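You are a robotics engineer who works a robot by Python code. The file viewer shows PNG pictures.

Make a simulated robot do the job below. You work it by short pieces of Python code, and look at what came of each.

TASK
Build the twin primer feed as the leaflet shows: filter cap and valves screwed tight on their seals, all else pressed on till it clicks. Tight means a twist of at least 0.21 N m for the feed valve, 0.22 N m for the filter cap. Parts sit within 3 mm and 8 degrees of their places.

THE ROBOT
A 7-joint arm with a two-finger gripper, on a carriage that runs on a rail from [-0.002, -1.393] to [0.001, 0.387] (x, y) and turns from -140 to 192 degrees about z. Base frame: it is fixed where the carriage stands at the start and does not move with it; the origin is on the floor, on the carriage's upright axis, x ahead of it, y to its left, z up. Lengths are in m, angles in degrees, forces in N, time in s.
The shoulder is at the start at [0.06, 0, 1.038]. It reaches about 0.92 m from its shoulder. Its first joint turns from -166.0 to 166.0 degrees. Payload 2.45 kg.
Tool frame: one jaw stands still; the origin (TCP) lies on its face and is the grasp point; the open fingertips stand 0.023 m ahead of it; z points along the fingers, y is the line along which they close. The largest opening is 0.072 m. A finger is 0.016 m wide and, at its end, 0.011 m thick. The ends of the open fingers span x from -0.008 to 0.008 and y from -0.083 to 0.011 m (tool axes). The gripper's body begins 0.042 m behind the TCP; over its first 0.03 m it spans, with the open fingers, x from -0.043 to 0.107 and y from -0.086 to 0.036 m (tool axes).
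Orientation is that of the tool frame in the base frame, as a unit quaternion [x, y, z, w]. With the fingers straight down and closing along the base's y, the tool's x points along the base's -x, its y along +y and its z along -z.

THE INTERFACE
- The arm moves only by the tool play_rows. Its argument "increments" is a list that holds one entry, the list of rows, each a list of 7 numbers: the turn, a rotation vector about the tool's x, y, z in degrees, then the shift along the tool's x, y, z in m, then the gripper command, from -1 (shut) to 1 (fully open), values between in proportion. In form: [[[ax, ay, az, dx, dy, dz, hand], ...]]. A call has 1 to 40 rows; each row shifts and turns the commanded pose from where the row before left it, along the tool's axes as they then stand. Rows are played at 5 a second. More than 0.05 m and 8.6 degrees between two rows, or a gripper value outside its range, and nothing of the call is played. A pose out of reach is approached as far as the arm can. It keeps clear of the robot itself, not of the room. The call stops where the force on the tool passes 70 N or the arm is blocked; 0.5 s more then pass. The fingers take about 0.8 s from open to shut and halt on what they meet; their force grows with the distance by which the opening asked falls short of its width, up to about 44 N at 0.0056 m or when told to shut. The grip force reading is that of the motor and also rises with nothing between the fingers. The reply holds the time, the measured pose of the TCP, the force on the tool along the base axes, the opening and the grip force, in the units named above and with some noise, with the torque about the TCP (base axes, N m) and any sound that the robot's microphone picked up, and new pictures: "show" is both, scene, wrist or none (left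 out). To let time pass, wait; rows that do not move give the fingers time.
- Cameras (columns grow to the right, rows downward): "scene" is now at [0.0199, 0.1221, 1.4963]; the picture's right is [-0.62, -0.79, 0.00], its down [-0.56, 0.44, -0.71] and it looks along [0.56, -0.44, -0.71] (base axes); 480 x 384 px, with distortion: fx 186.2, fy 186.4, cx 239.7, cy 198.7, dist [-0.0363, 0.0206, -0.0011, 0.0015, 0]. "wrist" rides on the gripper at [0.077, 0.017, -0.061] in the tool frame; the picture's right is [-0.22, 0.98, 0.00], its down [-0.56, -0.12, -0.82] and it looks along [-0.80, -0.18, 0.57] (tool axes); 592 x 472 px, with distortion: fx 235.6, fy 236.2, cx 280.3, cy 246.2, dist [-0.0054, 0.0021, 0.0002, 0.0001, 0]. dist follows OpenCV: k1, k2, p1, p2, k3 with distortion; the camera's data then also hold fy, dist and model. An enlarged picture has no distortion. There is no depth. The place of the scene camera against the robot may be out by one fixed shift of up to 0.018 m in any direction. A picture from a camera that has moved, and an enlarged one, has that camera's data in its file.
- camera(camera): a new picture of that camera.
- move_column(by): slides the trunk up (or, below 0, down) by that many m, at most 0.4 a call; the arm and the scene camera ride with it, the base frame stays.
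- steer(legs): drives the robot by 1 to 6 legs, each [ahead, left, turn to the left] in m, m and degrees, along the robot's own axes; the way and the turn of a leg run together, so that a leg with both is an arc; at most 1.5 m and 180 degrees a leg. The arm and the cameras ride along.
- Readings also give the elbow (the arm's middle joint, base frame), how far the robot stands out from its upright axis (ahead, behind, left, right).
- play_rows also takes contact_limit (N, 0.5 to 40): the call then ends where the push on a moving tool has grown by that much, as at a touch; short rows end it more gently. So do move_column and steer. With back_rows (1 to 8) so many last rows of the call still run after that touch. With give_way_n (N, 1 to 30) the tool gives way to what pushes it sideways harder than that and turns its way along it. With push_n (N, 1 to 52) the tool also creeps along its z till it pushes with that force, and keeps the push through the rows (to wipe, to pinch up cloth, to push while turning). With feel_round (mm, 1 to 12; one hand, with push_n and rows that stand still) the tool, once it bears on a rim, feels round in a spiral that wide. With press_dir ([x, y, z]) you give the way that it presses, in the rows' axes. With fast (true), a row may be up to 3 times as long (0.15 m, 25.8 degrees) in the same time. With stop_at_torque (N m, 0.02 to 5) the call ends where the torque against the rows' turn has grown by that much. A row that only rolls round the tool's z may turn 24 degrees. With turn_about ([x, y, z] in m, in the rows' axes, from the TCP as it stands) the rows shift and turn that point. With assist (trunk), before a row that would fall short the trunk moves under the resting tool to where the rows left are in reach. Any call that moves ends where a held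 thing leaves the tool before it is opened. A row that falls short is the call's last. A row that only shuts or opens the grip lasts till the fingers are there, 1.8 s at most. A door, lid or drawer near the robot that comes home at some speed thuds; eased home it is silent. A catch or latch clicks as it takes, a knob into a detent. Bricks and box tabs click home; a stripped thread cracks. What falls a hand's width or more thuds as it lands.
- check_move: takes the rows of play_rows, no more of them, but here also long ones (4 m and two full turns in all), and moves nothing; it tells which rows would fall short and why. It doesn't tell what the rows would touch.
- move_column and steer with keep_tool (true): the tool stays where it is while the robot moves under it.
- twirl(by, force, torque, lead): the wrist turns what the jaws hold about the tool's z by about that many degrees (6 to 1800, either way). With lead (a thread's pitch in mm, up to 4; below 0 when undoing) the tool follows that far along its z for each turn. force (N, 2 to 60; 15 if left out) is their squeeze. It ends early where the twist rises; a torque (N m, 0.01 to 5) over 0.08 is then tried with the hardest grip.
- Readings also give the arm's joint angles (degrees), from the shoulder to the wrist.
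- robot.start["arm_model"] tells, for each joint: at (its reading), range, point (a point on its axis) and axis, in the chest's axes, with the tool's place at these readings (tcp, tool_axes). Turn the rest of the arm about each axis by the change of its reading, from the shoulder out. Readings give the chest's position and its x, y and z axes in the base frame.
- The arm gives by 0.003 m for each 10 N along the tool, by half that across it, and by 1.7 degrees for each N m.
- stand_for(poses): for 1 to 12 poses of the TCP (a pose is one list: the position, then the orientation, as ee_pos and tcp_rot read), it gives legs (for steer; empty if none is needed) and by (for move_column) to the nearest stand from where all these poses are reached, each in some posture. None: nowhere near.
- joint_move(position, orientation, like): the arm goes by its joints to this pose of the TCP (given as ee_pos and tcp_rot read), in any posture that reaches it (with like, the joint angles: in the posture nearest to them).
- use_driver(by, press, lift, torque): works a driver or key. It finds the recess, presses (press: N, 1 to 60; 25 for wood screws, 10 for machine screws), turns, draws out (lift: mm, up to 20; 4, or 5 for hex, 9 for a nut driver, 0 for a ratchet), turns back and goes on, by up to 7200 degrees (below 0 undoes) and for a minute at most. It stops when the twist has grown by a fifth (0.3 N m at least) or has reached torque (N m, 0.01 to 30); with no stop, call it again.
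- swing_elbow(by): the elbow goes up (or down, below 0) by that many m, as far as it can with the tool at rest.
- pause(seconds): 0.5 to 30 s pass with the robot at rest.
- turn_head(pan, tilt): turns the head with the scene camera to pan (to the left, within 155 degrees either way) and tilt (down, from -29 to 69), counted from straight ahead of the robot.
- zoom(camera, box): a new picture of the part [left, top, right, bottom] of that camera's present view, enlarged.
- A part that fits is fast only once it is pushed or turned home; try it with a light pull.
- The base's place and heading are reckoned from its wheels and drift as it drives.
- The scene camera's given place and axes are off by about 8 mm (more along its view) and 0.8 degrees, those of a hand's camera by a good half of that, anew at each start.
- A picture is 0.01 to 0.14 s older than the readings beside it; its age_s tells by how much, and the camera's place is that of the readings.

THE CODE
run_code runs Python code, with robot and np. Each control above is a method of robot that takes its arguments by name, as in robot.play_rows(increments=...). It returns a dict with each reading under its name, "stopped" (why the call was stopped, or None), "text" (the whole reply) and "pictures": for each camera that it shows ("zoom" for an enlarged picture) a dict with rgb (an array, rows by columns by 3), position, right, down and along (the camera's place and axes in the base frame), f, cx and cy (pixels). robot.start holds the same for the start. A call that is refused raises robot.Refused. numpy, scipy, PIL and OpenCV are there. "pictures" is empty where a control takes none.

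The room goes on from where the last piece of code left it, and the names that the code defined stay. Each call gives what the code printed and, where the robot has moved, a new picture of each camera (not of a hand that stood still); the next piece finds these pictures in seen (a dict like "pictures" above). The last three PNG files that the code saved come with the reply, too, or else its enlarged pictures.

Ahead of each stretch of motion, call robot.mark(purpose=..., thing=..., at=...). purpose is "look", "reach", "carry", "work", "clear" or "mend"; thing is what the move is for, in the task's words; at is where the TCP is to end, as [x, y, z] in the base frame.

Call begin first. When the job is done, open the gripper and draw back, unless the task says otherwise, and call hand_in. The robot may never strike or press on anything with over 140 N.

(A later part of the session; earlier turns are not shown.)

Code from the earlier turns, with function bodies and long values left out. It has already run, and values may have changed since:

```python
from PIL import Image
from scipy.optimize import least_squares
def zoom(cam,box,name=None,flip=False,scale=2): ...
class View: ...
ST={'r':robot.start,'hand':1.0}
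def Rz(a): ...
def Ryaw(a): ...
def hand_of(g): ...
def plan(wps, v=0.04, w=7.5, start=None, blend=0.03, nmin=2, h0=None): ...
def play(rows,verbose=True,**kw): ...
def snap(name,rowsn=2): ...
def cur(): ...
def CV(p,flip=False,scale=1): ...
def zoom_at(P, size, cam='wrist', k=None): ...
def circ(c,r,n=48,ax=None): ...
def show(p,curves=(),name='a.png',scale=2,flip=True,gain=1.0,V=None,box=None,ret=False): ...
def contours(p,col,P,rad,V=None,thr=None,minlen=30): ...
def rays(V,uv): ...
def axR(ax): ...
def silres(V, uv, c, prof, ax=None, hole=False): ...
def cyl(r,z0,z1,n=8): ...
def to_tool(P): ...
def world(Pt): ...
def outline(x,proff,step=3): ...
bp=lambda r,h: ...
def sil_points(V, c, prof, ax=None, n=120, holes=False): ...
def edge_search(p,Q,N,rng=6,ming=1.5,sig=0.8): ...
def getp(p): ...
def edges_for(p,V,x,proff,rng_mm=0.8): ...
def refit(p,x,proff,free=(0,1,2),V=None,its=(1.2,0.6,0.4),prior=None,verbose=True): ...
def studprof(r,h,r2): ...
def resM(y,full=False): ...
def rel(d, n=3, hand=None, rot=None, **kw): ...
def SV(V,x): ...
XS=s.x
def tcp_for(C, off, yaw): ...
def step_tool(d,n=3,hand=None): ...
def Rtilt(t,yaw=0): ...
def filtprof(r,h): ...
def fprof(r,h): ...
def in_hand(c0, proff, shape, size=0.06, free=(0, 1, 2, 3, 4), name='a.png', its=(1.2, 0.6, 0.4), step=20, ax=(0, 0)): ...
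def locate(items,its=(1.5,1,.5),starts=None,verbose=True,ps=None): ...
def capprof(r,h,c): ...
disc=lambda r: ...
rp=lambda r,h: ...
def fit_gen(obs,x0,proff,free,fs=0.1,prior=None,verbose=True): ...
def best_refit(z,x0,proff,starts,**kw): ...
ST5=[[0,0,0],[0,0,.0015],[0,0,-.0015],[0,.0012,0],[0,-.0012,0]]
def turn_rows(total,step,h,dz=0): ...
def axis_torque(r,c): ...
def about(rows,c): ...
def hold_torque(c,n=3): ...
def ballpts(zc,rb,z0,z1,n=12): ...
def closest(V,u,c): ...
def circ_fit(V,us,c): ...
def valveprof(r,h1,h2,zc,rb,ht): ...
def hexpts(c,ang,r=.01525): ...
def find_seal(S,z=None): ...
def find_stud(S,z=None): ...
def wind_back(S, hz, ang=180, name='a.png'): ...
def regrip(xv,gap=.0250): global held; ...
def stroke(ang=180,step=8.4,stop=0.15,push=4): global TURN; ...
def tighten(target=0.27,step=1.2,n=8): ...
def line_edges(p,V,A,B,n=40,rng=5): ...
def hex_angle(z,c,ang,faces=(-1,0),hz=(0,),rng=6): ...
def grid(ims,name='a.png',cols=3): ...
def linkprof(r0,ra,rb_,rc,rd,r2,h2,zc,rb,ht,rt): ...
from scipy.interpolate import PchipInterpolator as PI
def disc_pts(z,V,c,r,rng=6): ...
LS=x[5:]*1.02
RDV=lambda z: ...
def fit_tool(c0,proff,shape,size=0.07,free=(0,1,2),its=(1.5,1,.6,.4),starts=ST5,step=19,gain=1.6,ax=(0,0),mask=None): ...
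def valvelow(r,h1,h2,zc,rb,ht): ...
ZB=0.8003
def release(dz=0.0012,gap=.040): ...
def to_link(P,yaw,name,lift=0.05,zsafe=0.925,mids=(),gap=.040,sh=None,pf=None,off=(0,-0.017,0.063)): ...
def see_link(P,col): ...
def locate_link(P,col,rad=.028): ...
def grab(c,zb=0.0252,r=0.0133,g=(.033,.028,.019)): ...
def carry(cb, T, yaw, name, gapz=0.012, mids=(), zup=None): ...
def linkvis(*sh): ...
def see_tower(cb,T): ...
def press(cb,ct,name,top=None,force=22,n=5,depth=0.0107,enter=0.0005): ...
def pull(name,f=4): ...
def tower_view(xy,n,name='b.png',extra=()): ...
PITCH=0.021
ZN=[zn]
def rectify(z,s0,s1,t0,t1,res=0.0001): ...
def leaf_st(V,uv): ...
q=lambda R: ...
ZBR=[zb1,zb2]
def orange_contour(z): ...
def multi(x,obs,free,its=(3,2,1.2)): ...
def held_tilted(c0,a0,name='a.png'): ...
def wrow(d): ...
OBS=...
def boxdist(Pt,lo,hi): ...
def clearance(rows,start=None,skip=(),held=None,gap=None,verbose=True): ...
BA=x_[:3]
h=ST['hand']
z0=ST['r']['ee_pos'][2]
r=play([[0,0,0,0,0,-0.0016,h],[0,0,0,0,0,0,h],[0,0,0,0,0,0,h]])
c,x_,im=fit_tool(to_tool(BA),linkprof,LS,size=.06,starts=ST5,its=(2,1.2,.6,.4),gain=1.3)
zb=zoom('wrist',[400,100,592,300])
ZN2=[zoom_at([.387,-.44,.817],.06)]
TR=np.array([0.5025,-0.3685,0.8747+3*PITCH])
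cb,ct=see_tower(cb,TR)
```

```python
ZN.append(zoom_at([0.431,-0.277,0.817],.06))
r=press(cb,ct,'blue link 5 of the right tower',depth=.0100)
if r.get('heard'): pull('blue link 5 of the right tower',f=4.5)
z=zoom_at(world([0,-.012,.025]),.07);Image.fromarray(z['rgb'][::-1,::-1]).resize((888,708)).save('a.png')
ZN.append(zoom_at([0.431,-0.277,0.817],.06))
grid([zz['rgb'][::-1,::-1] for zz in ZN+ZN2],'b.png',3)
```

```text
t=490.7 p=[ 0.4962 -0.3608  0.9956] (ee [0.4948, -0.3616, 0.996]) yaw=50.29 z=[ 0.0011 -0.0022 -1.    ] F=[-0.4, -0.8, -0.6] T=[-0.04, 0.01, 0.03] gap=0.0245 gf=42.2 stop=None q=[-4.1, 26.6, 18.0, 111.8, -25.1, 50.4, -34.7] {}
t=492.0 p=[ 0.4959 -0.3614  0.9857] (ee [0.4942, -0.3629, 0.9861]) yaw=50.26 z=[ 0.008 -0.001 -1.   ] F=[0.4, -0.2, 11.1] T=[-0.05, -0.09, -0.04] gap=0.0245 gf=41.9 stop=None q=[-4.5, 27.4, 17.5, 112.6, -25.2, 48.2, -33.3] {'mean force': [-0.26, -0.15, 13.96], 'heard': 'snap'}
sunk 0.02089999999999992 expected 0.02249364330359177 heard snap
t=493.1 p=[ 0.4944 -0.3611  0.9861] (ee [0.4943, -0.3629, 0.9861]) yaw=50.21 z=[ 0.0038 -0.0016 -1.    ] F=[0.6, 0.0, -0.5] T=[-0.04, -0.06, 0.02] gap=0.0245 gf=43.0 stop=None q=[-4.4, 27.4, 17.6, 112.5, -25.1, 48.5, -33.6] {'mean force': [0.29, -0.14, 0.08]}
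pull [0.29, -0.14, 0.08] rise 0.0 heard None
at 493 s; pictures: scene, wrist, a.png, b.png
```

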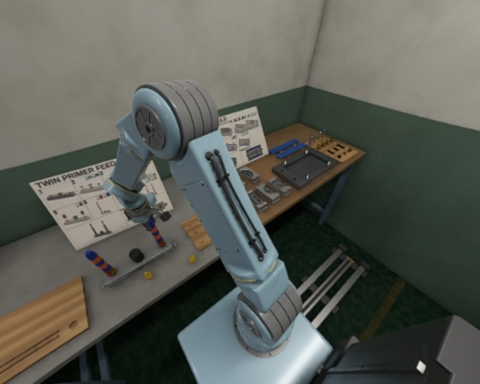

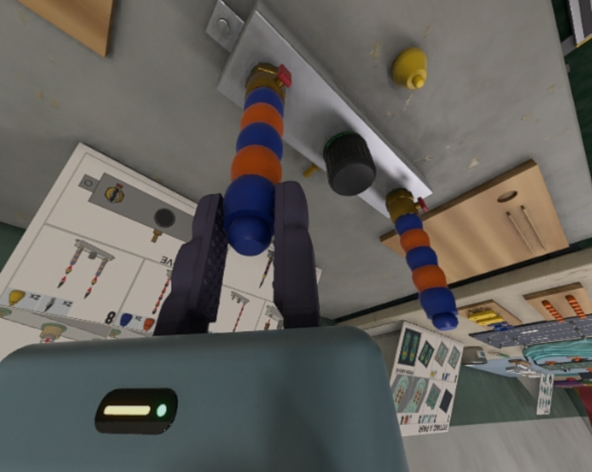

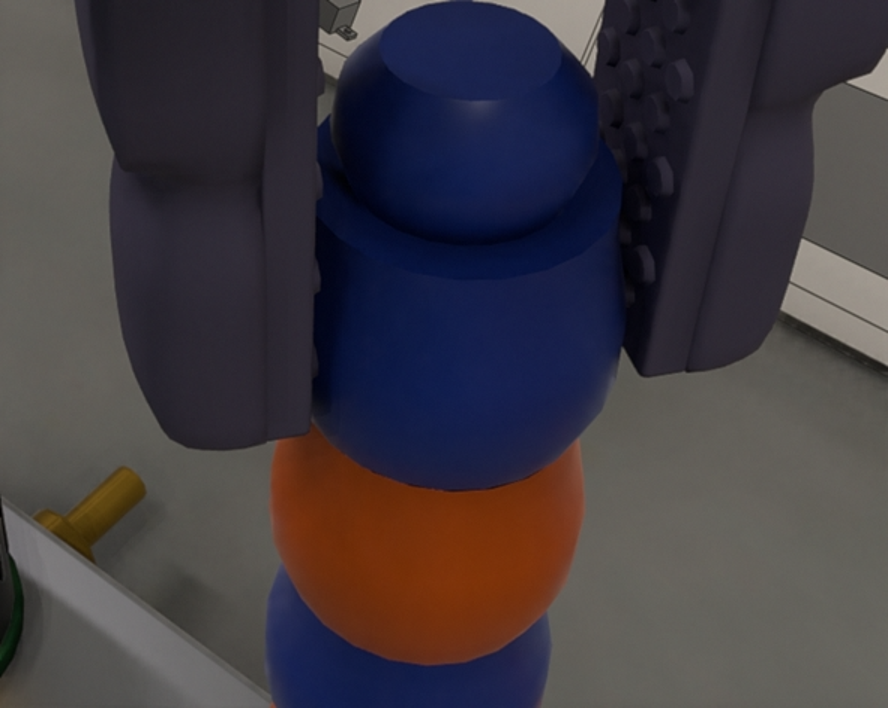

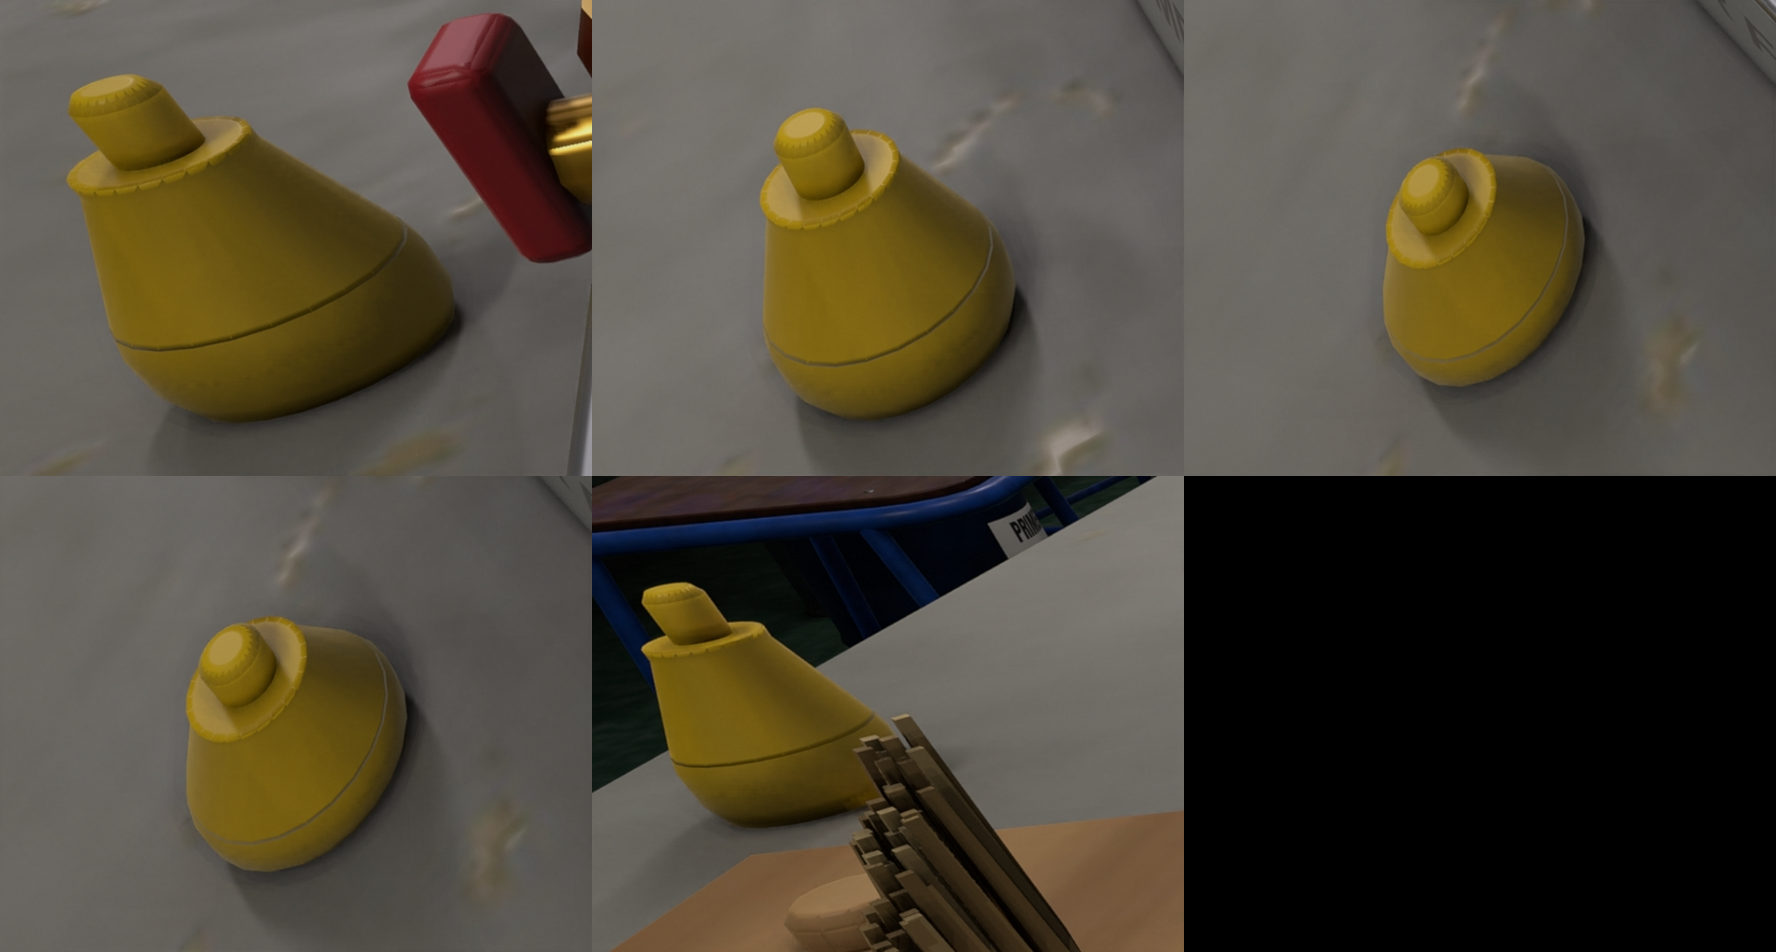

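```python
h=ST['hand'];z0=ST['r']['ee_pos'][2]
r=play([[0,0,0,0,0,-0.0015,h],[0,0,0,0,0,0,h],[0,0,0,0,0,0,h]]);print('rise',r['ee_pos'][2]-z0)
OBS['towerR'][3]=.9897
def nozprof(r0,ra,rb_,rc,r2,h2,rs,ht):
    z=np.linspace(0,.011,10)
    return np.r_[np.c_[PI([0,.003,.006,.011],[r0,ra,rb_,rc])(z),z],np.c_[np.linspace(rc,r2,10),np.linspace(.011,h2,10)][1:],cyl(rs,h2+.0001,ht-.001,6),[[rs-.0004,ht-.0003],[rs-.0012,ht]]]
NS=np.array([.0122,.0131,.0133,.0125,.0062,.028,.0033,.035])
Y1=np.array([.431,-.277,ZB])
obs=[(CV(z),contours(z,'yellow',Y1+[0,0,.017],.03)[0]) for z in ZN]
def f(y):
    pr=nozprof(*y[:8]);return np.concatenate([silres(V,c,np.r_[y[8+2*k:10+2*k],ZB],pr)*1000 for k,(V,c) in enumerate(obs)])
y=np.r_[NS,np.tile(Y1[:2],len(ZN))]
s=least_squares(f,y,loss='soft_l1',f_scale=.3,x_scale=.001);print(s.x[:8],s.x[8:].reshape(-1,2),np.median(abs(s.fun)))
for it in range(3):
    obs=[(CV(z),edges_for(z,CV(z),np.r_[s.x[8+2*k:10+2*k],ZB,0,0,s.x[:8]],nozprof,.6)) for k,z in enumerate(ZN)]
    s=least_squares(f,s.x,loss='cauchy',f_scale=.2,x_scale=.001);print(s.x[:8],s.x[8:].reshape(-1,2),np.median(abs(s.fun)))
NS=s.x[:8].copy();Y1=np.r_[s.x[10:].reshape(-1,2).mean(0),ZB]
ims=[show(z,outline(np.r_[s.x[8+2*k:10+2*k],ZB,0,0,NS],nozprof,9),ret=True,scale=1,gain=1.4) for k,z in enumerate(ZN)]
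x_=best_refit(ZN2[0],np.r_[.387,-.44,ZB,0,0,NS],nozprof,[[0,0,0],[.003,0,0],[-.003,0,0],[0,.003,0],[0,-.003,0]],free=(0,1),its=(3,2,1,.5));Y2=x_[:3]
ims.append(show(ZN2[0],outline(x_,nozprof,9),ret=True,scale=1,gain=1.4));grid(ims,'a.png',3)
```

```text
t=493.8 p=[ 0.4949 -0.3618  0.9853] (ee [0.4943, -0.363, 0.9862]) yaw=50.24 z=[-0.0001 -0.0033 -1.    ] F=[0.7, -0.1, -5.3] T=[0.03, -0.01, 0.04] gap=0.0245 gf=42.2 stop=None q=[-4.2, 27.4, 17.7, 112.4, -25.0, 48.7, -33.9] {'mean force': [-0.19, -0.26, -5.48]}
rise 9.999999999998899e-05
[0.0106 0.0111 0.0116 0.0119 0.0067 0.029  0.0044 0.0373] [[ 0.4305 -0.2792]
 [ 0.4284 -0.2784]
 [ 0.4289 -0.2769]
 [ 0.4288 -0.2761]] 0.406777491910775
[0.0109 0.0113 0.0119 0.0121 0.007  0.0287 0.0044 0.0371] [[ 0.4304 -0.2788]
 [ 0.4284 -0.2783]
 [ 0.4289 -0.2767]
 [ 0.4288 -0.2761]] 0.12554070282103935
[0.0111 0.0115 0.012  0.0123 0.007  0.0288 0.0044 0.0371] [[ 0.4304 -0.2786]
 [ 0.4285 -0.2782]
 [ 0.4288 -0.2766]
 [ 0.4287 -0.276 ]] 0.11480870595575729
[0.0111 0.0116 0.0121 0.0125 0.0069 0.0292 0.0046 0.0368] [[ 0.4305 -0.2786]
 [ 0.4285 -0.2782]
 [ 0.4289 -0.2767]
 [ 0.4287 -0.2761]] 0.09969110410592198
best [ 0.3899 -0.4398  0.8003  0.      0.      0.0111  0.0116  0.0121  0.0125  0.0069  0.0292  0.0046  0.0368] score 43
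at 494 s; pictures: scene, wrist, a.png
```

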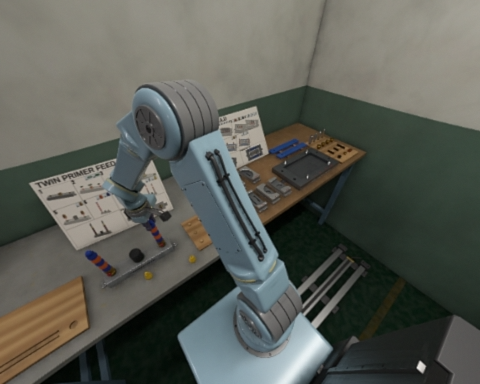

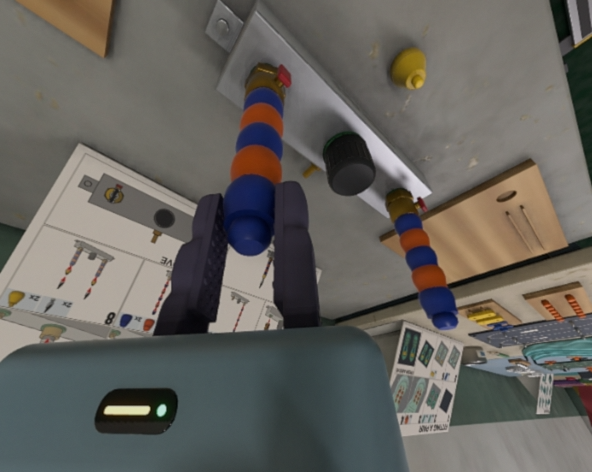

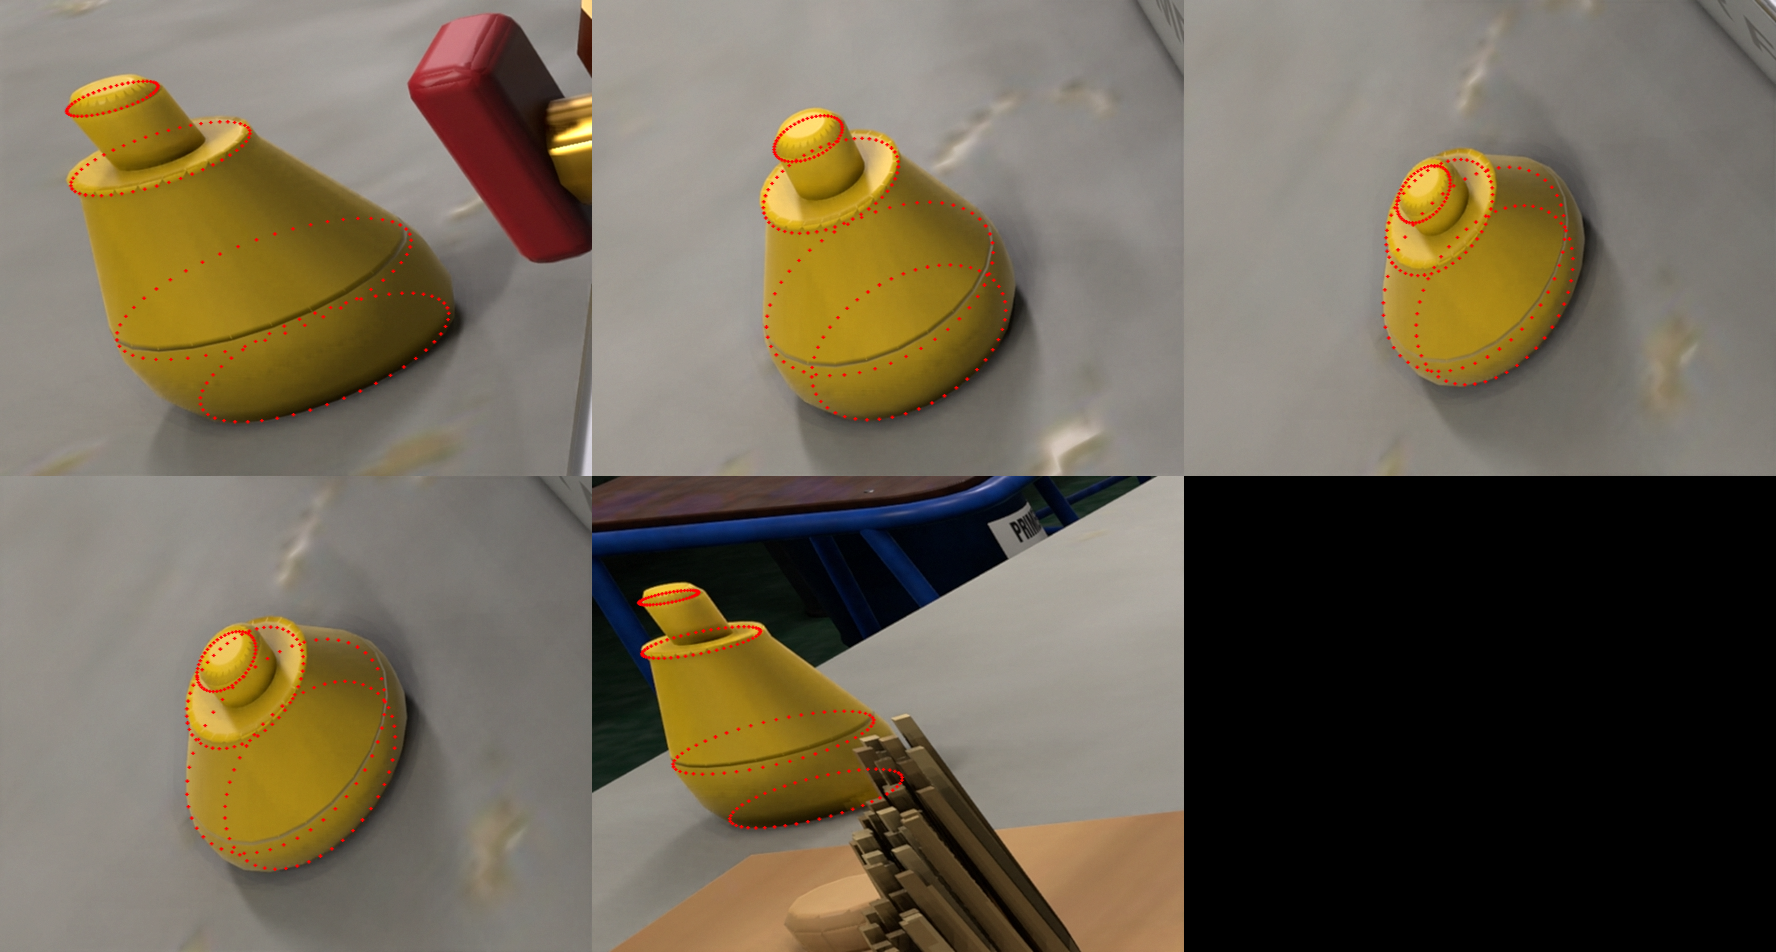

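```python
zs=zoom('scene',[85,130,205,260]);Vz=SV(View(zs,False,1),XS)
p0,R0=cur()
def boxpts(lo,hi):
    P=[]
    for a in range(3):
        b,c_=[k for k in range(3) if k!=a]
        for vb in (lo[b],hi[b]):
            for vc in (lo[c_],hi[c_]):
                q_=np.zeros((15,3));q_[:,a]=np.linspace(lo[a],hi[a],15);q_[:,b]=vb;q_[:,c_]=vc;P.append(q_)
    return np.vstack(P)
cur_=[boxpts([-.043,-.086,-.072],[.107,.036,-.042])@R0.T+p0]+[circ(p0+[0,0,zz],.055) for zz in (.11,.18,.25)]
show(zs,cur_,V=Vz,flip=False,name='a.png',scale=2.5,gain=1.2)
```

```text
at 494 s; pictures: a.png
```

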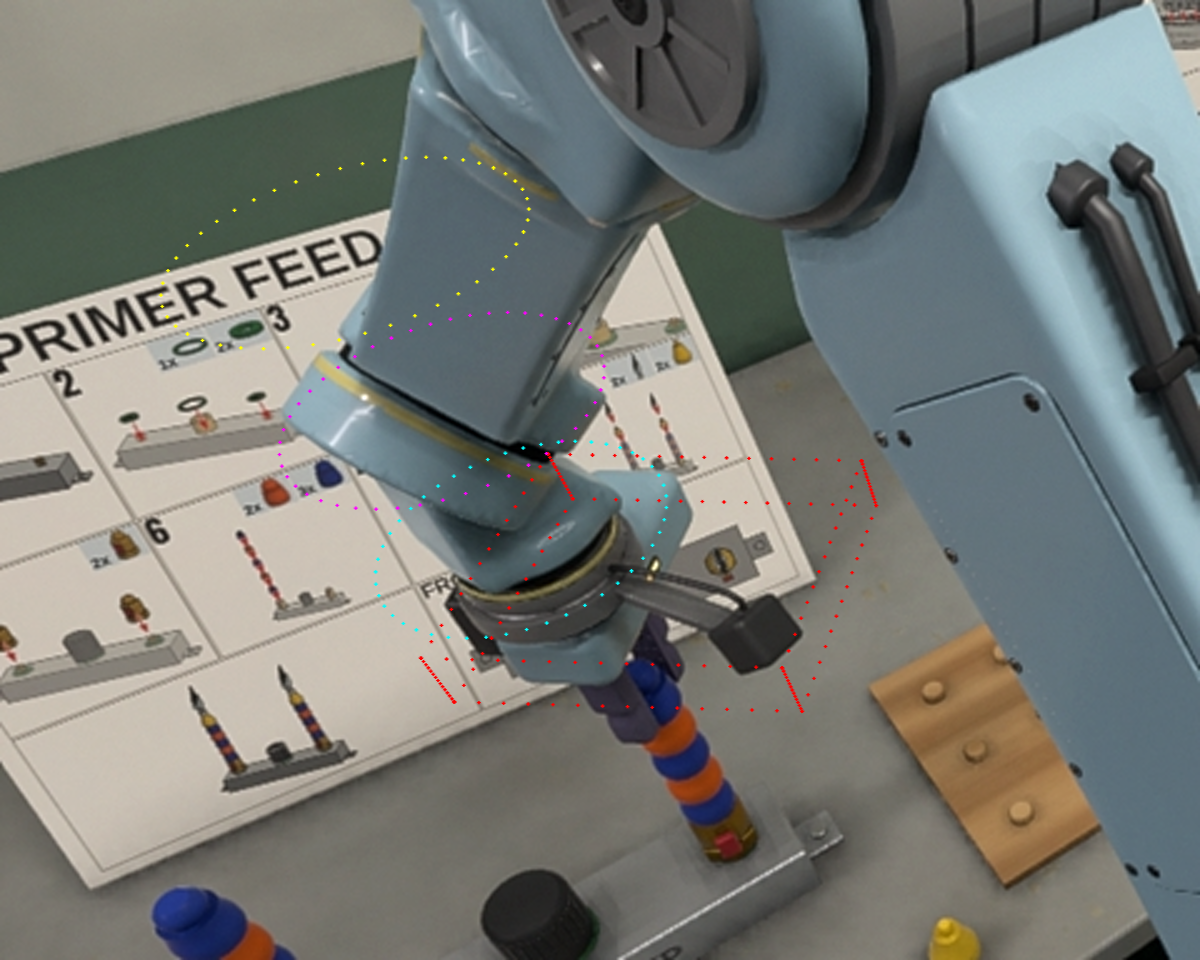

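```python
def nozprof(r0,ra,rb_,rc,r2,h2,rs,ht):
    z=np.linspace(0,.012,13)
    return np.r_[np.c_[PI([0,.003,.006,.012],[r0,ra,rb_,rc])(z),z],np.c_[np.linspace(rc,r2,25),np.linspace(.012,h2,25)][1:],cyl(rs,h2+.0001,ht-.0012,12),[[rs-.0004,ht-.0004],[rs-.0013,ht]]]
NS=np.array([.0122,.0131,.0133,.0123,.0068,.030,.0037,.038])
Y1=np.array([.4288,-.2768,ZB]);OBS['yel1']=[*Y1[:2],.0135,.839];OBS['yel2']=[.389,-.44,.0135,.839]
robot.mark(purpose='clear',thing='blue link 5 of the right tower',at=list(map(float,cur()[0]+[-.003,.003,.05])))
release(dz=.0013)
p0,R0=cur();H=tcp_for(Y1,(0,-.017,.070),0)
wps=[(p0+[0,0,.05],R0,hand_of(.04)),(np.r_[H[:2]+[-.004,0],1.01],Ryaw(0),None),(H,None,None)]
rows=plan(wps,blend=.025);print(len(rows));o=clearance(rows+step_tool([0,0,.045],4),skip=('yel1',))
ck=robot.check_move(increments=[rows+step_tool([0,0,.045],4)])['text'];assert ck.startswith('every row'),ck
assert min(v[0] for k,v in o if v[1]>1)>.008
robot.mark(purpose='reach',thing='nozzle for the left tower',at=list(map(float,H-[0,0,.044])))
play(rows)
z=zoom_at(Y1+[0,0,.018],.07)
x=best_refit(z,np.r_[Y1,0,0,NS],nozprof,ST5+[[.0015,0,0],[-.0015,0,0]],free=(0,1),its=(2,1.2,.8))
show(z,outline(x,nozprof,12),name='a.png',gain=1.3,scale=1.5);print(to_tool(x[:3]))
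```

```text
t=494.7 p=[ 0.4935 -0.359   0.9868] (ee [0.4934, -0.3603, 0.9847]) yaw=50.27 z=[-0.    -0.001 -1.   ] F=[-0.4, -0.1, 0.2] T=[0.04, -0.01, 0.0] gap=0.0385 gf=0.0 stop=None q=[-4.6, 27.3, 17.8, 112.7, -24.9, 48.6, -33.4] {}
14
clear: [('towerR', 'fixed', -0.0006, 0), ('towerR', 'moving', 0.0095, 4), ('cap', 'body', 0.0108, 17), ('cap', 'wrist', 0.0244, 17), ('towerR', 'body', 0.0245, 17), ('towerL', 'body', 0.0409, 17), ('towerL', 'wrist', 0.0411, 17)]
t=498.0 p=[ 0.4282 -0.2612  0.871 ] (ee [0.426, -0.2604, 0.8702]) yaw=-0.19 z=[ 0.0033  0.0014 -1.    ] F=[-0.5, -1.1, -0.3] T=[-0.01, 0.04, -0.03] gap=0.0394 gf=0.1 stop=None q=[-29.1, 38.1, 5.4, 119.6, -15.5, 26.1, 35.1] {}
best [ 0.4301 -0.2762  0.8018  0.      0.      0.0122  0.0131  0.0133  0.0123  0.0068  0.03    0.0037  0.038 ] score 44
[-0.0017 -0.0151  0.0692]
at 498 s; pictures: scene, wrist, a.png
```

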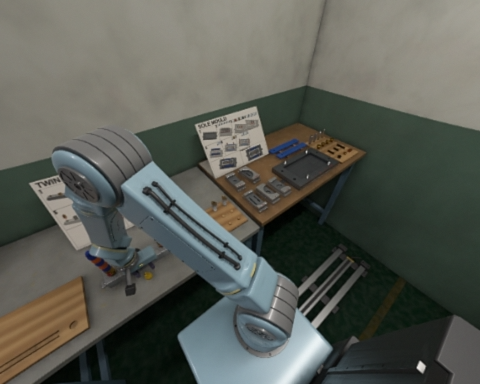

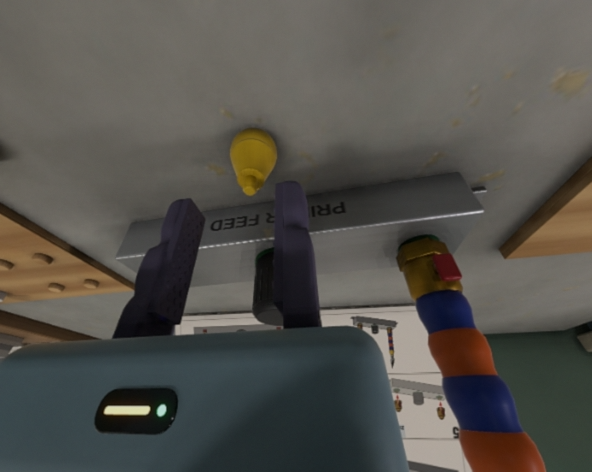

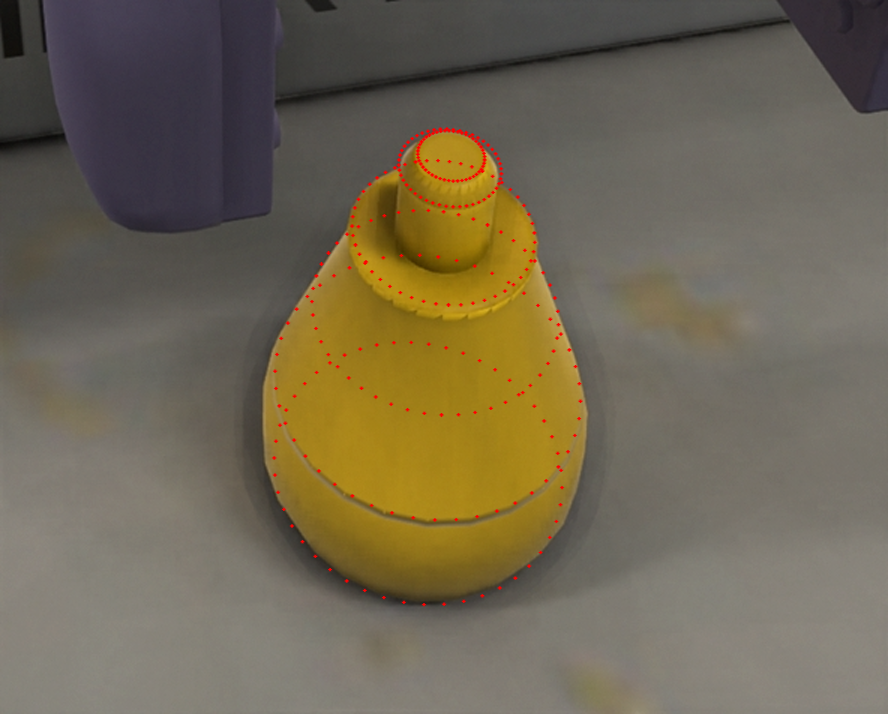

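```python
V=CV(z);x=np.r_[x[:2],ZB+.0005,0,0,NS];x[:2]+=[.0008,-.0002]
for it in range(4):
    e=edges_for(z,V,x,nozprof,.8 if it<2 else .5); eg=disc_pts(z,V,x[:3]+[0,0,.012],x[8],6); eg=eg[eg[:,1]<V.proj(x[:3]+[0,0,.012])[0][1]-20]
    def f(y):
        c=y[:3];sh=y[3:];pr=nozprof(*sh)
        return np.r_[silres(V,e,c,pr)*1000,(sh-NS)*[1500,3000,8000,500,300,200,300,200],(c[2]-ZB)*600]
    s=least_squares(f,np.r_[x[:3],x[5:]],loss='soft_l1',f_scale=.12,x_scale=.001);x=np.r_[s.x[:3],0,0,s.x[3:]];print(x,np.median(abs(s.fun)))
pr=nozprof(*x[5:]);show(z,[circ(x[:3]+[0,0,pr[i,1]],pr[i,0]) for i in (0,6,12,36,48,50)],name='a.png',gain=1.3,scale=1.5)
c=to_tool(x[:3]);print(c)
```

```text
[ 0.4306 -0.2764  0.8012  0.      0.      0.0121  0.0131  0.0134  0.0125  0.0066  0.0301  0.0036  0.0375] 0.07758844694738944
[ 0.4306 -0.2764  0.8012  0.      0.      0.0121  0.0131  0.0134  0.0125  0.0065  0.0301  0.0036  0.0374] 0.07492056146994608
[ 0.4304 -0.2763  0.8019  0.      0.      0.0121  0.0131  0.0133  0.0123  0.0065  0.0298  0.0035  0.0371] 0.06593651671511029
[ 0.4304 -0.2763  0.802   0.      0.      0.0121  0.0131  0.0133  0.0123  0.0065  0.0297  0.0035  0.037 ] 0.0630303350828672
[-0.0019 -0.0152  0.069 ]
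at 498 s; pictures: a.png
```

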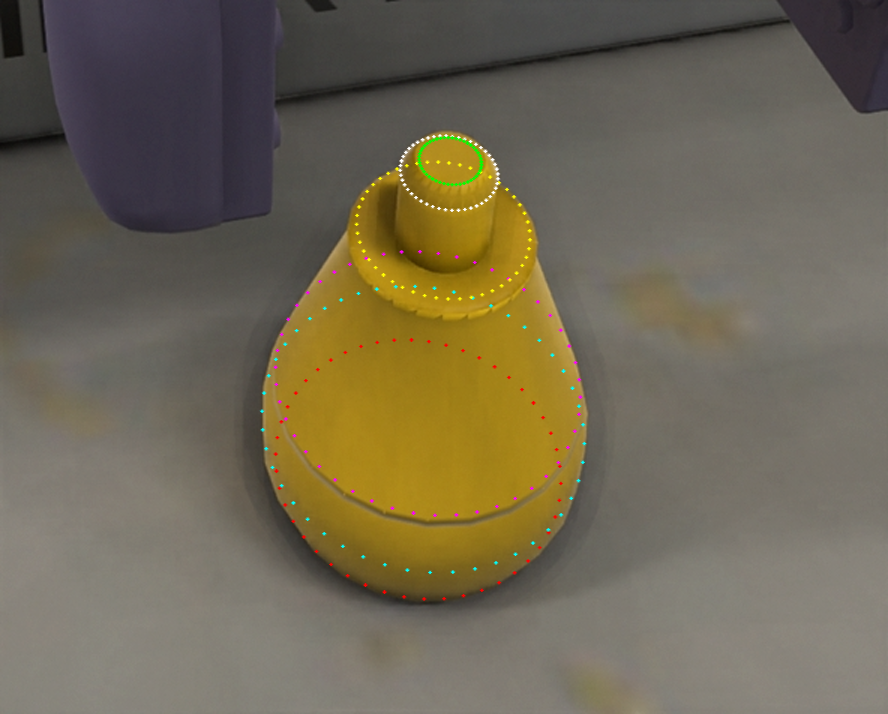

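```python
def nozprof(r0,ra,rb_,rc,r2,h2,rs,ht,rl):
    z=np.linspace(0,.012,13)
    return np.r_[np.c_[PI([0,.003,.006,.012],[r0,ra,rb_,rc])(z),z],np.c_[np.linspace(rc,r2,23),np.linspace(.012,h2-.0012,23)][1:],[[rl,h2-.0007],[rl-.0002,h2]],cyl(rs,h2+.0001,ht-.0012,12),[[rs-.0004,ht-.0004],[rs-.0013,ht]]]
NS=np.array([.0121,.0131,.0133,.0124,.0067,.0293,.0035,.0375,.007]);x=np.r_[x[:3],0,0,NS]
for it in range(3):
    e=edges_for(z,V,x,nozprof,.6)
    def f(y):
        c=y[:3];sh=y[3:];pr=nozprof(*sh)
        return np.r_[silres(V,e,c,pr)*1000,(sh-NS)*[1500,3000,8000,500,300,200,300,200,300],(c[2]-ZB)*600]
    s=least_squares(f,np.r_[x[:3],x[5:]],loss='soft_l1',f_scale=.12,x_scale=.001);x=np.r_[s.x[:3],0,0,s.x[3:]];print(x,np.median(abs(s.fun)))
NS=x[5:].copy();c=to_tool(x[:3]);print(c)
def grabn(c,zb=0.0256,r=0.0133):
    rows=step_tool([c[0],c[1]+r+0.003,c[2]-zb],6)
    rows+=[[0,0,0,0,-0.0015,0,hand_of(.033)],[0,0,0,0,-0.0015,0,hand_of(.028)],[0,0,0,0,0,0,hand_of(.019)],[0,0,0,0,0,0,hand_of(.019)]]
    play(rows)
    cb,x,im=fit_tool([0,-r+.0006,zb+.0005],nozprof,NS,size=.065,starts=ST5[:3],step=12); print('in hand',cb);grid([im],'b.png'); return cb
cb=grabn(c+[0.0005,0,0]);del OBS['yel1']
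TL=np.array([0.5030,-0.1788,0.8747+4*PITCH])
def carry2(cb,T,yaw,name,top,gapz=.012,mids=(),held=None,zup=None,depth=.01):
    p0,R0=cur(); H=tcp_for(np.array(T)+[0,0,top+gapz],cb,yaw)
    wps=[(np.r_[p0[:2],zup or H[2]+.012],R0,None)]+list(mids)+[(H+[0,0,0.012],Ryaw(yaw),None),(H,None,None)]
    rows=plan(wps,blend=.035)
    o=clearance(rows,held=held or (np.array([-.0133,-.026,-.012]),np.array([.0133,0,cb[2]])),gap=ST['r']['finger_gap']);assert o[0][1][0]>.004
    ck=robot.check_move(increments=[rows[:40]])['text']; assert ck.startswith('every row'),ck
    robot.mark(purpose='carry',thing=name,at=list(map(float,H-[0,0,gapz+depth])))
    play(rows)
carry2(cb,TL,0,'nozzle onto the left tower',LS[9])
def see_tower_n(cb,T):
    cb,xh,i1=fit_tool(cb,nozprof,NS,size=.065,free=(0,1,2,3,4),starts=ST5[:3],step=12)
    ct,xv,i2=fit_tool(to_tool(T),linkprof,LS,size=.06,its=(1.5,1,.6,.3))
    print('held',cb,'tilt',np.degrees(xh[3:5]).round(1),'tower',ct,'world',world(ct),'by ee z',ST['r']['ee_pos'][2]-ct[2]);grid([i1,i2],cols=2); return cb,ct
cb,ct=see_tower_n(cb,TL)
```

```text
[ 0.4304 -0.2763  0.8018  0.      0.      0.012   0.0131  0.0133  0.0124  0.0068  0.0292  0.0036  0.0371  0.0071] 0.0383616478083796
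[ 0.4304 -0.2763  0.802   0.      0.      0.012   0.0131  0.0133  0.0124  0.0068  0.0291  0.0035  0.037   0.0071] 0.04323971859541088
[ 0.4304 -0.2763  0.8019  0.      0.      0.012   0.0131  0.0133  0.0124  0.0068  0.0291  0.0035  0.0371  0.0071] 0.039642551452438377
[-0.002  -0.0152  0.0691]
t=500.3 p=[ 0.4291 -0.2619  0.8263] (ee [0.4283, -0.2613, 0.8276]) yaw=-0.10 z=[ 0.0013  0.0001 -1.    ] F=[-0.1, -0.1, 0.4] T=[-0.01, -0.01, 0.01] gap=0.0244 gf=35.3 stop=None q=[-30.0, 43.8, 4.0, 119.1, -14.6, 20.0, 37.0] {'mean force': [0.0, 0.26, 0.34]}
best [-0.0009 -0.0118 -0.0259  0.      0.      0.012   0.0131  0.0133  0.0124  0.0068  0.0291  0.0035  0.0371  0.0071] score 64
in hand [ 0.0009 -0.0118  0.0259]
clear: [('towerL', 'held', 0.0076, 10), ('cap', 'body', 0.0112, 0), ('towerL', 'moving', 0.0133, 10), ('towerL', 'fixed', 0.0135, 10), ('towerR', 'body', 0.0231, 0), ('cap', 'wrist', 0.03, 0), ('cap', 'held', 0.0402, 0)]
t=502.9 p=[ 0.5055 -0.1668  1.0267] (ee [0.5029, -0.1666, 1.0271]) yaw=-0.13 z=[ 0.0008  0.0002 -1.    ] F=[0.6, -0.2, 0.0] T=[0.07, 0.03, 0.02] gap=0.024 gf=42.5 stop=None q=[-32.0, 35.0, 7.9, 87.8, -23.9, 67.4, 23.0] {}
best [-0.0008 -0.0119 -0.0263  0.0214 -0.0001  0.012   0.0131  0.0133  0.0124  0.0068  0.0291  0.0035  0.0371  0.0071] score 73
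best [-0.0005 -0.013  -0.0692  0.      0.      0.0122  0.0131  0.0133  0.0128  0.0113  0.0115  0.0203  0.0243  0.0094  0.031   0.0061] score 65
held [ 0.0008 -0.0119  0.0263] tilt [ 1.2 -0. ] tower [ 0.0005 -0.013   0.0692] world [ 0.5051 -0.1797  0.9575] by ee z 0.9579291324612496
at 503 s; pictures: scene, wrist, b.png, a.png
```

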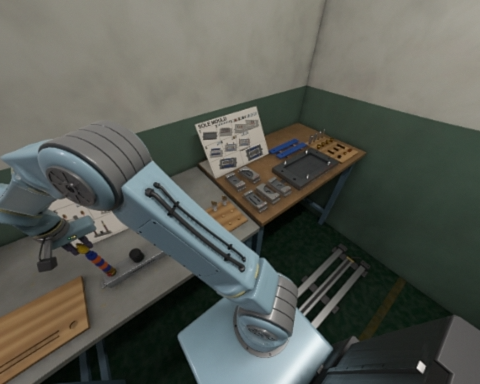

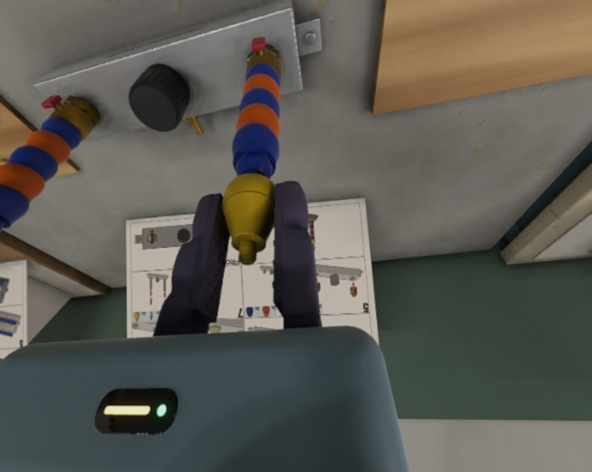

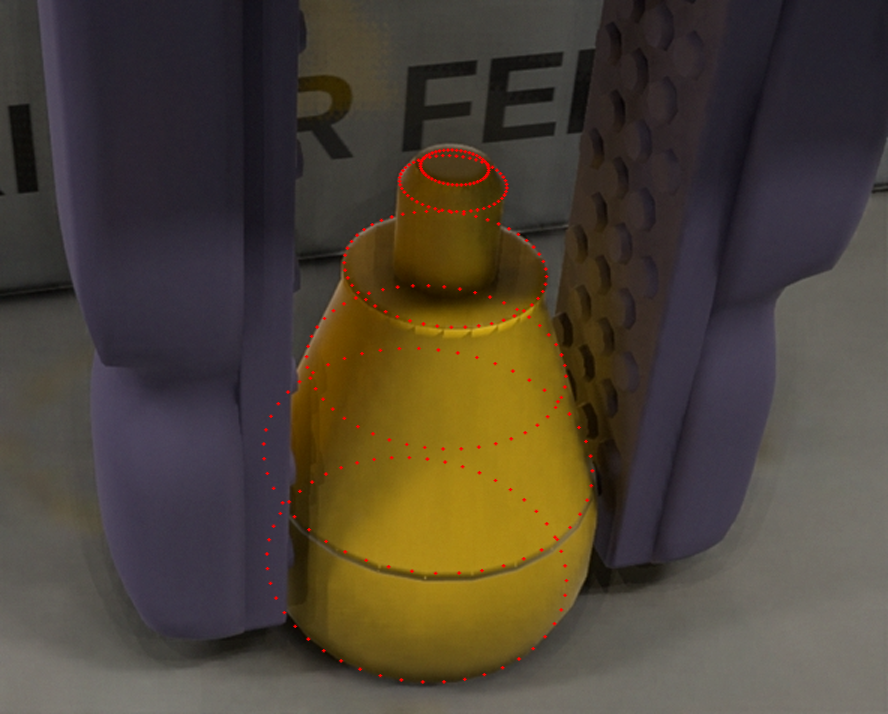

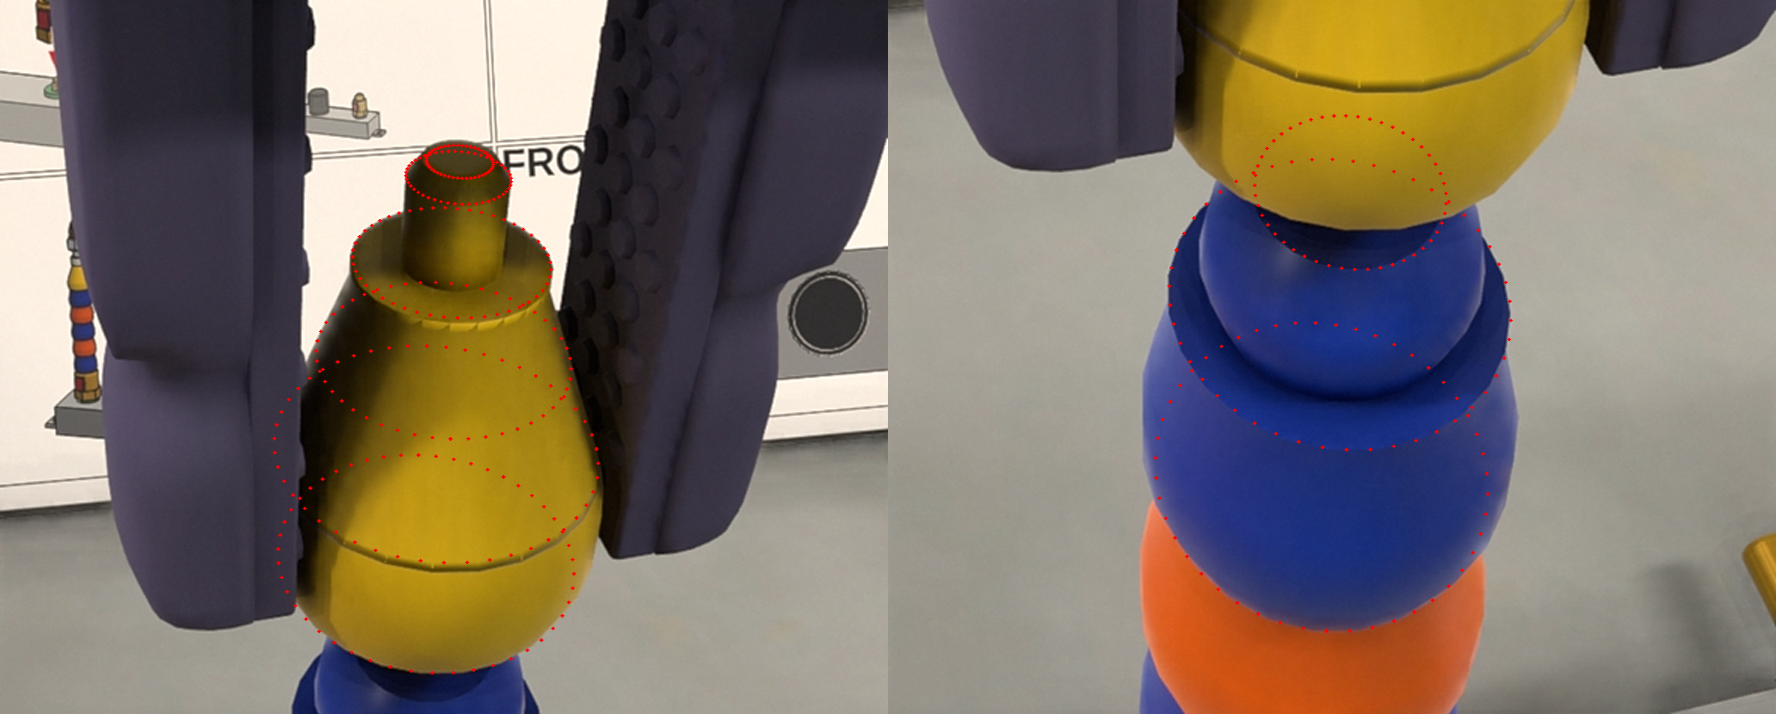

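```python
def pull(name,f=4):
    r=ST['r'];h=ST['hand'];F_=max(r['wrist_force'][2],r.get('mean force',[0,0,0])[2]);d=(F_+f)*0.00038;comp=ST.get('comp',np.zeros(3))
    robot.mark(purpose='work',thing='light pull on '+name,at=list(map(float,cur()[0])))
    z0=r['ee_pos'][2]
    r=play([[0,0,0,-comp[0]*.5,-comp[1]*.5,-d*.45,h],[0,0,0,-comp[0]*.5,-comp[1]*.5,-d*.4,h],[0,0,0,0,0,-d*.15,h],[0,0,0,0,0,0,h],[0,0,0,0,0,0,h]])
    print('pull',r.get('mean force'),'rise',r['ee_pos'][2]-z0,'heard',r.get('heard')); return r
r=press(cb,ct,'the left nozzle',depth=.0100)
if r.get('heard'): pull('the left nozzle',f=3.5)
z=zoom_at(world([0,-.012,.02]),.075);Image.fromarray(z['rgb'][::-1,::-1]).resize((888,708)).save('a.png')
```

```text
t=503.8 p=[ 0.504  -0.1692  1.0173] (ee [0.5033, -0.1678, 1.0151]) yaw=-0.15 z=[ 0.0015 -0.0008 -1.    ] F=[0.7, 0.0, -0.2] T=[-0.04, 0.0, -0.03] gap=0.024 gf=42.7 stop=None q=[-31.9, 35.6, 7.8, 89.1, -23.4, 65.2, 23.7] {}
t=505.2 p=[ 0.5034 -0.1666  1.0046] (ee [0.5025, -0.1666, 1.0052]) yaw=-0.03 z=[ 0.0055 -0.0024 -1.    ] F=[0.5, 0.4, 12.7] T=[-0.11, 0.01, 0.0] gap=0.024 gf=42.6 stop=None q=[-32.1, 36.3, 7.7, 89.7, -23.1, 63.4, 24.6] {'mean force': [0.01, -0.27, 13.32], 'heard': 'snap'}
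sunk 0.02189999999999981 expected 0.021825637417449487 heard snap
t=506.2 p=[ 0.5035 -0.1675  1.0054] (ee [0.5027, -0.1667, 1.0053]) yaw=-0.03 z=[ 0.0018  0.0005 -1.    ] F=[-0.2, -0.8, -3.0] T=[0.01, -0.05, 0.02] gap=0.024 gf=42.2 stop=None q=[-32.0, 36.3, 7.7, 89.7, -23.0, 63.6, 24.4] {'mean force': [-0.02, -0.37, -2.6]}
pull [-0.02, -0.37, -2.6] rise 9.999999999998899e-05 heard None
at 506 s; pictures: scene, wrist, a.png
```

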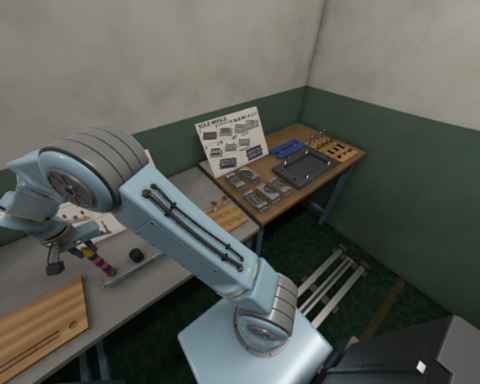

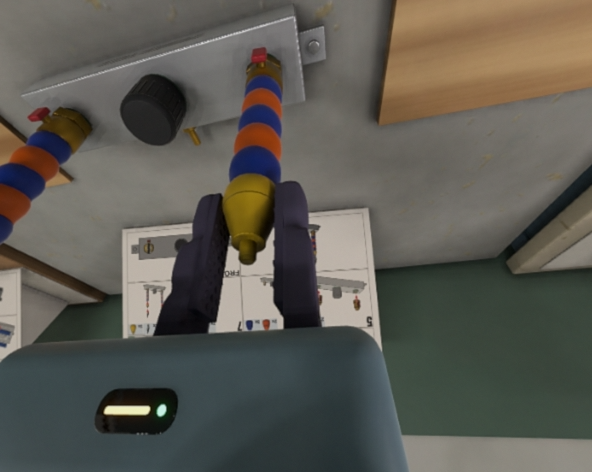

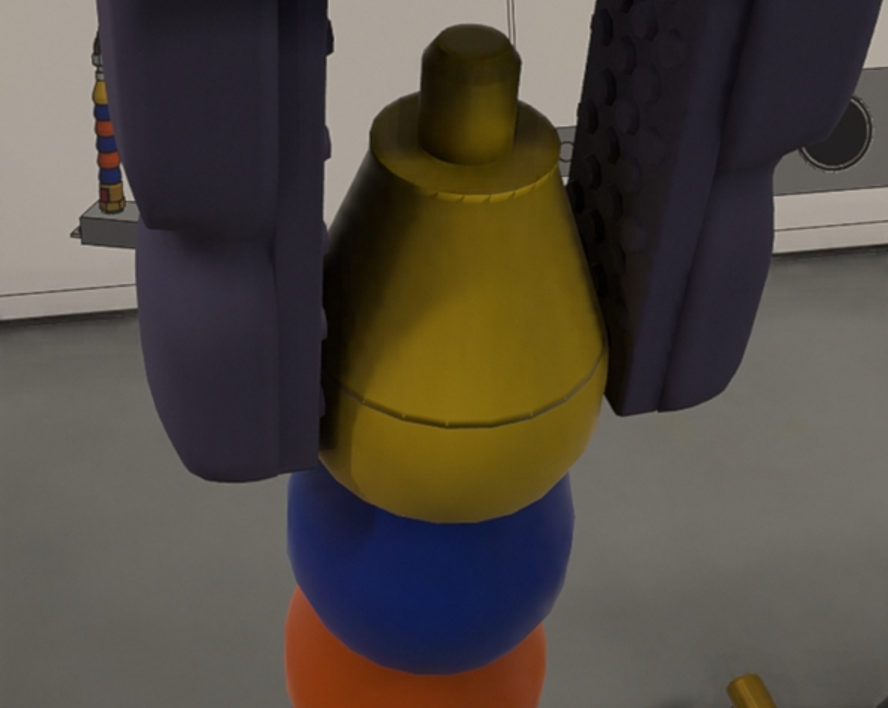

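```python
OBS['towerL'][3]=1.017
Y2=np.array([.3895,-.4395,ZB])
p0,R0=cur();p1=p0+R0@[0,.004,0];yw=15;H=tcp_for(Y2,(0,-.017,.070),yw)
def wp(p): return [(p+[0,0,.055],R0,hand_of(.04)),(np.r_[H[:2],.97],Ryaw(yw),None),(H,None,None)]
rows=plan(wp(p1),blend=.022,start=(p1,R0),h0=hand_of(.038));print(len(rows));o=clearance(rows+step_tool([0,0,.045],4,hand_of(.04)),start=(p1,R0),skip=('yel2',))
ck=robot.check_move(increments=[rows+step_tool([0,0,.045],4)])['text'];print(ck);assert ck.startswith('every row')
assert min(v[0] for k,v in o if v[1]>1)>.008
robot.mark(purpose='clear',thing='the left nozzle',at=list(map(float,p1+[0,0,.055])))
release(dz=.0008)
robot.mark(purpose='reach',thing='nozzle for the right tower',at=list(map(float,H-[0,0,.044])))
play(plan(wp(cur()[0]),blend=.022))
z=zoom_at(Y2+[0,0,.018],.07);V=CV(z)
x=fit_gen([(V,contours(z,'yellow',Y2+[0,0,.018],.03)[0])],np.r_[Y2,0,0,NS],nozprof,(0,1),fs=.3,verbose=False)
c,x,im=fit_tool(to_tool(x[:3]),nozprof,NS,size=.07,step=12,gain=1.3);grid([im]);print(c,world(c))
```

```text
14
clear: [('towerL', 'fixed', 0.0021, 1), ('towerL', 'moving', 0.0089, 0), ('towerL', 'body', 0.0335, 0), ('towerR', 'moving', 0.035, 6), ('towerL', 'wrist', 0.0476, 0), ('towerR', 'body', 0.0536, 7), ('towerR', 'wrist', 0.0602, 13)]
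every row is in reach
t=506.9 p=[ 0.5044 -0.164   1.0054] (ee [0.5029, -0.1642, 1.0074]) yaw=-0.02 z=[ 0.0015  0.0013 -1.    ] F=[-0.3, 0.3, 0.3] T=[0.02, 0.04, -0.02] gap=0.038 gf=0.1 stop=None q=[-32.3, 36.6, 7.7, 89.1, -23.2, 64.0, 24.5] {}
t=510.2 p=[ 0.3865 -0.4217  0.8714] (ee [0.3848, -0.4223, 0.8708]) yaw=14.83 z=[-0.0058  0.001  -1.    ] F=[0.2, 0.1, -0.2] T=[0.02, 0.03, -0.04] gap=0.0398 gf=0.0 stop=None q=[-10.8, 31.6, 3.4, 139.0, -12.5, 11.5, 5.3] {}
best [-0.0018 -0.0155 -0.0704  0.      0.      0.012   0.0131  0.0133  0.0124  0.0068  0.0291  0.0035  0.0371  0.0071] score 100
[ 0.0018 -0.0155  0.0704] [ 0.3883 -0.4371  0.801 ]
at 510 s; pictures: scene, wrist, a.png
```

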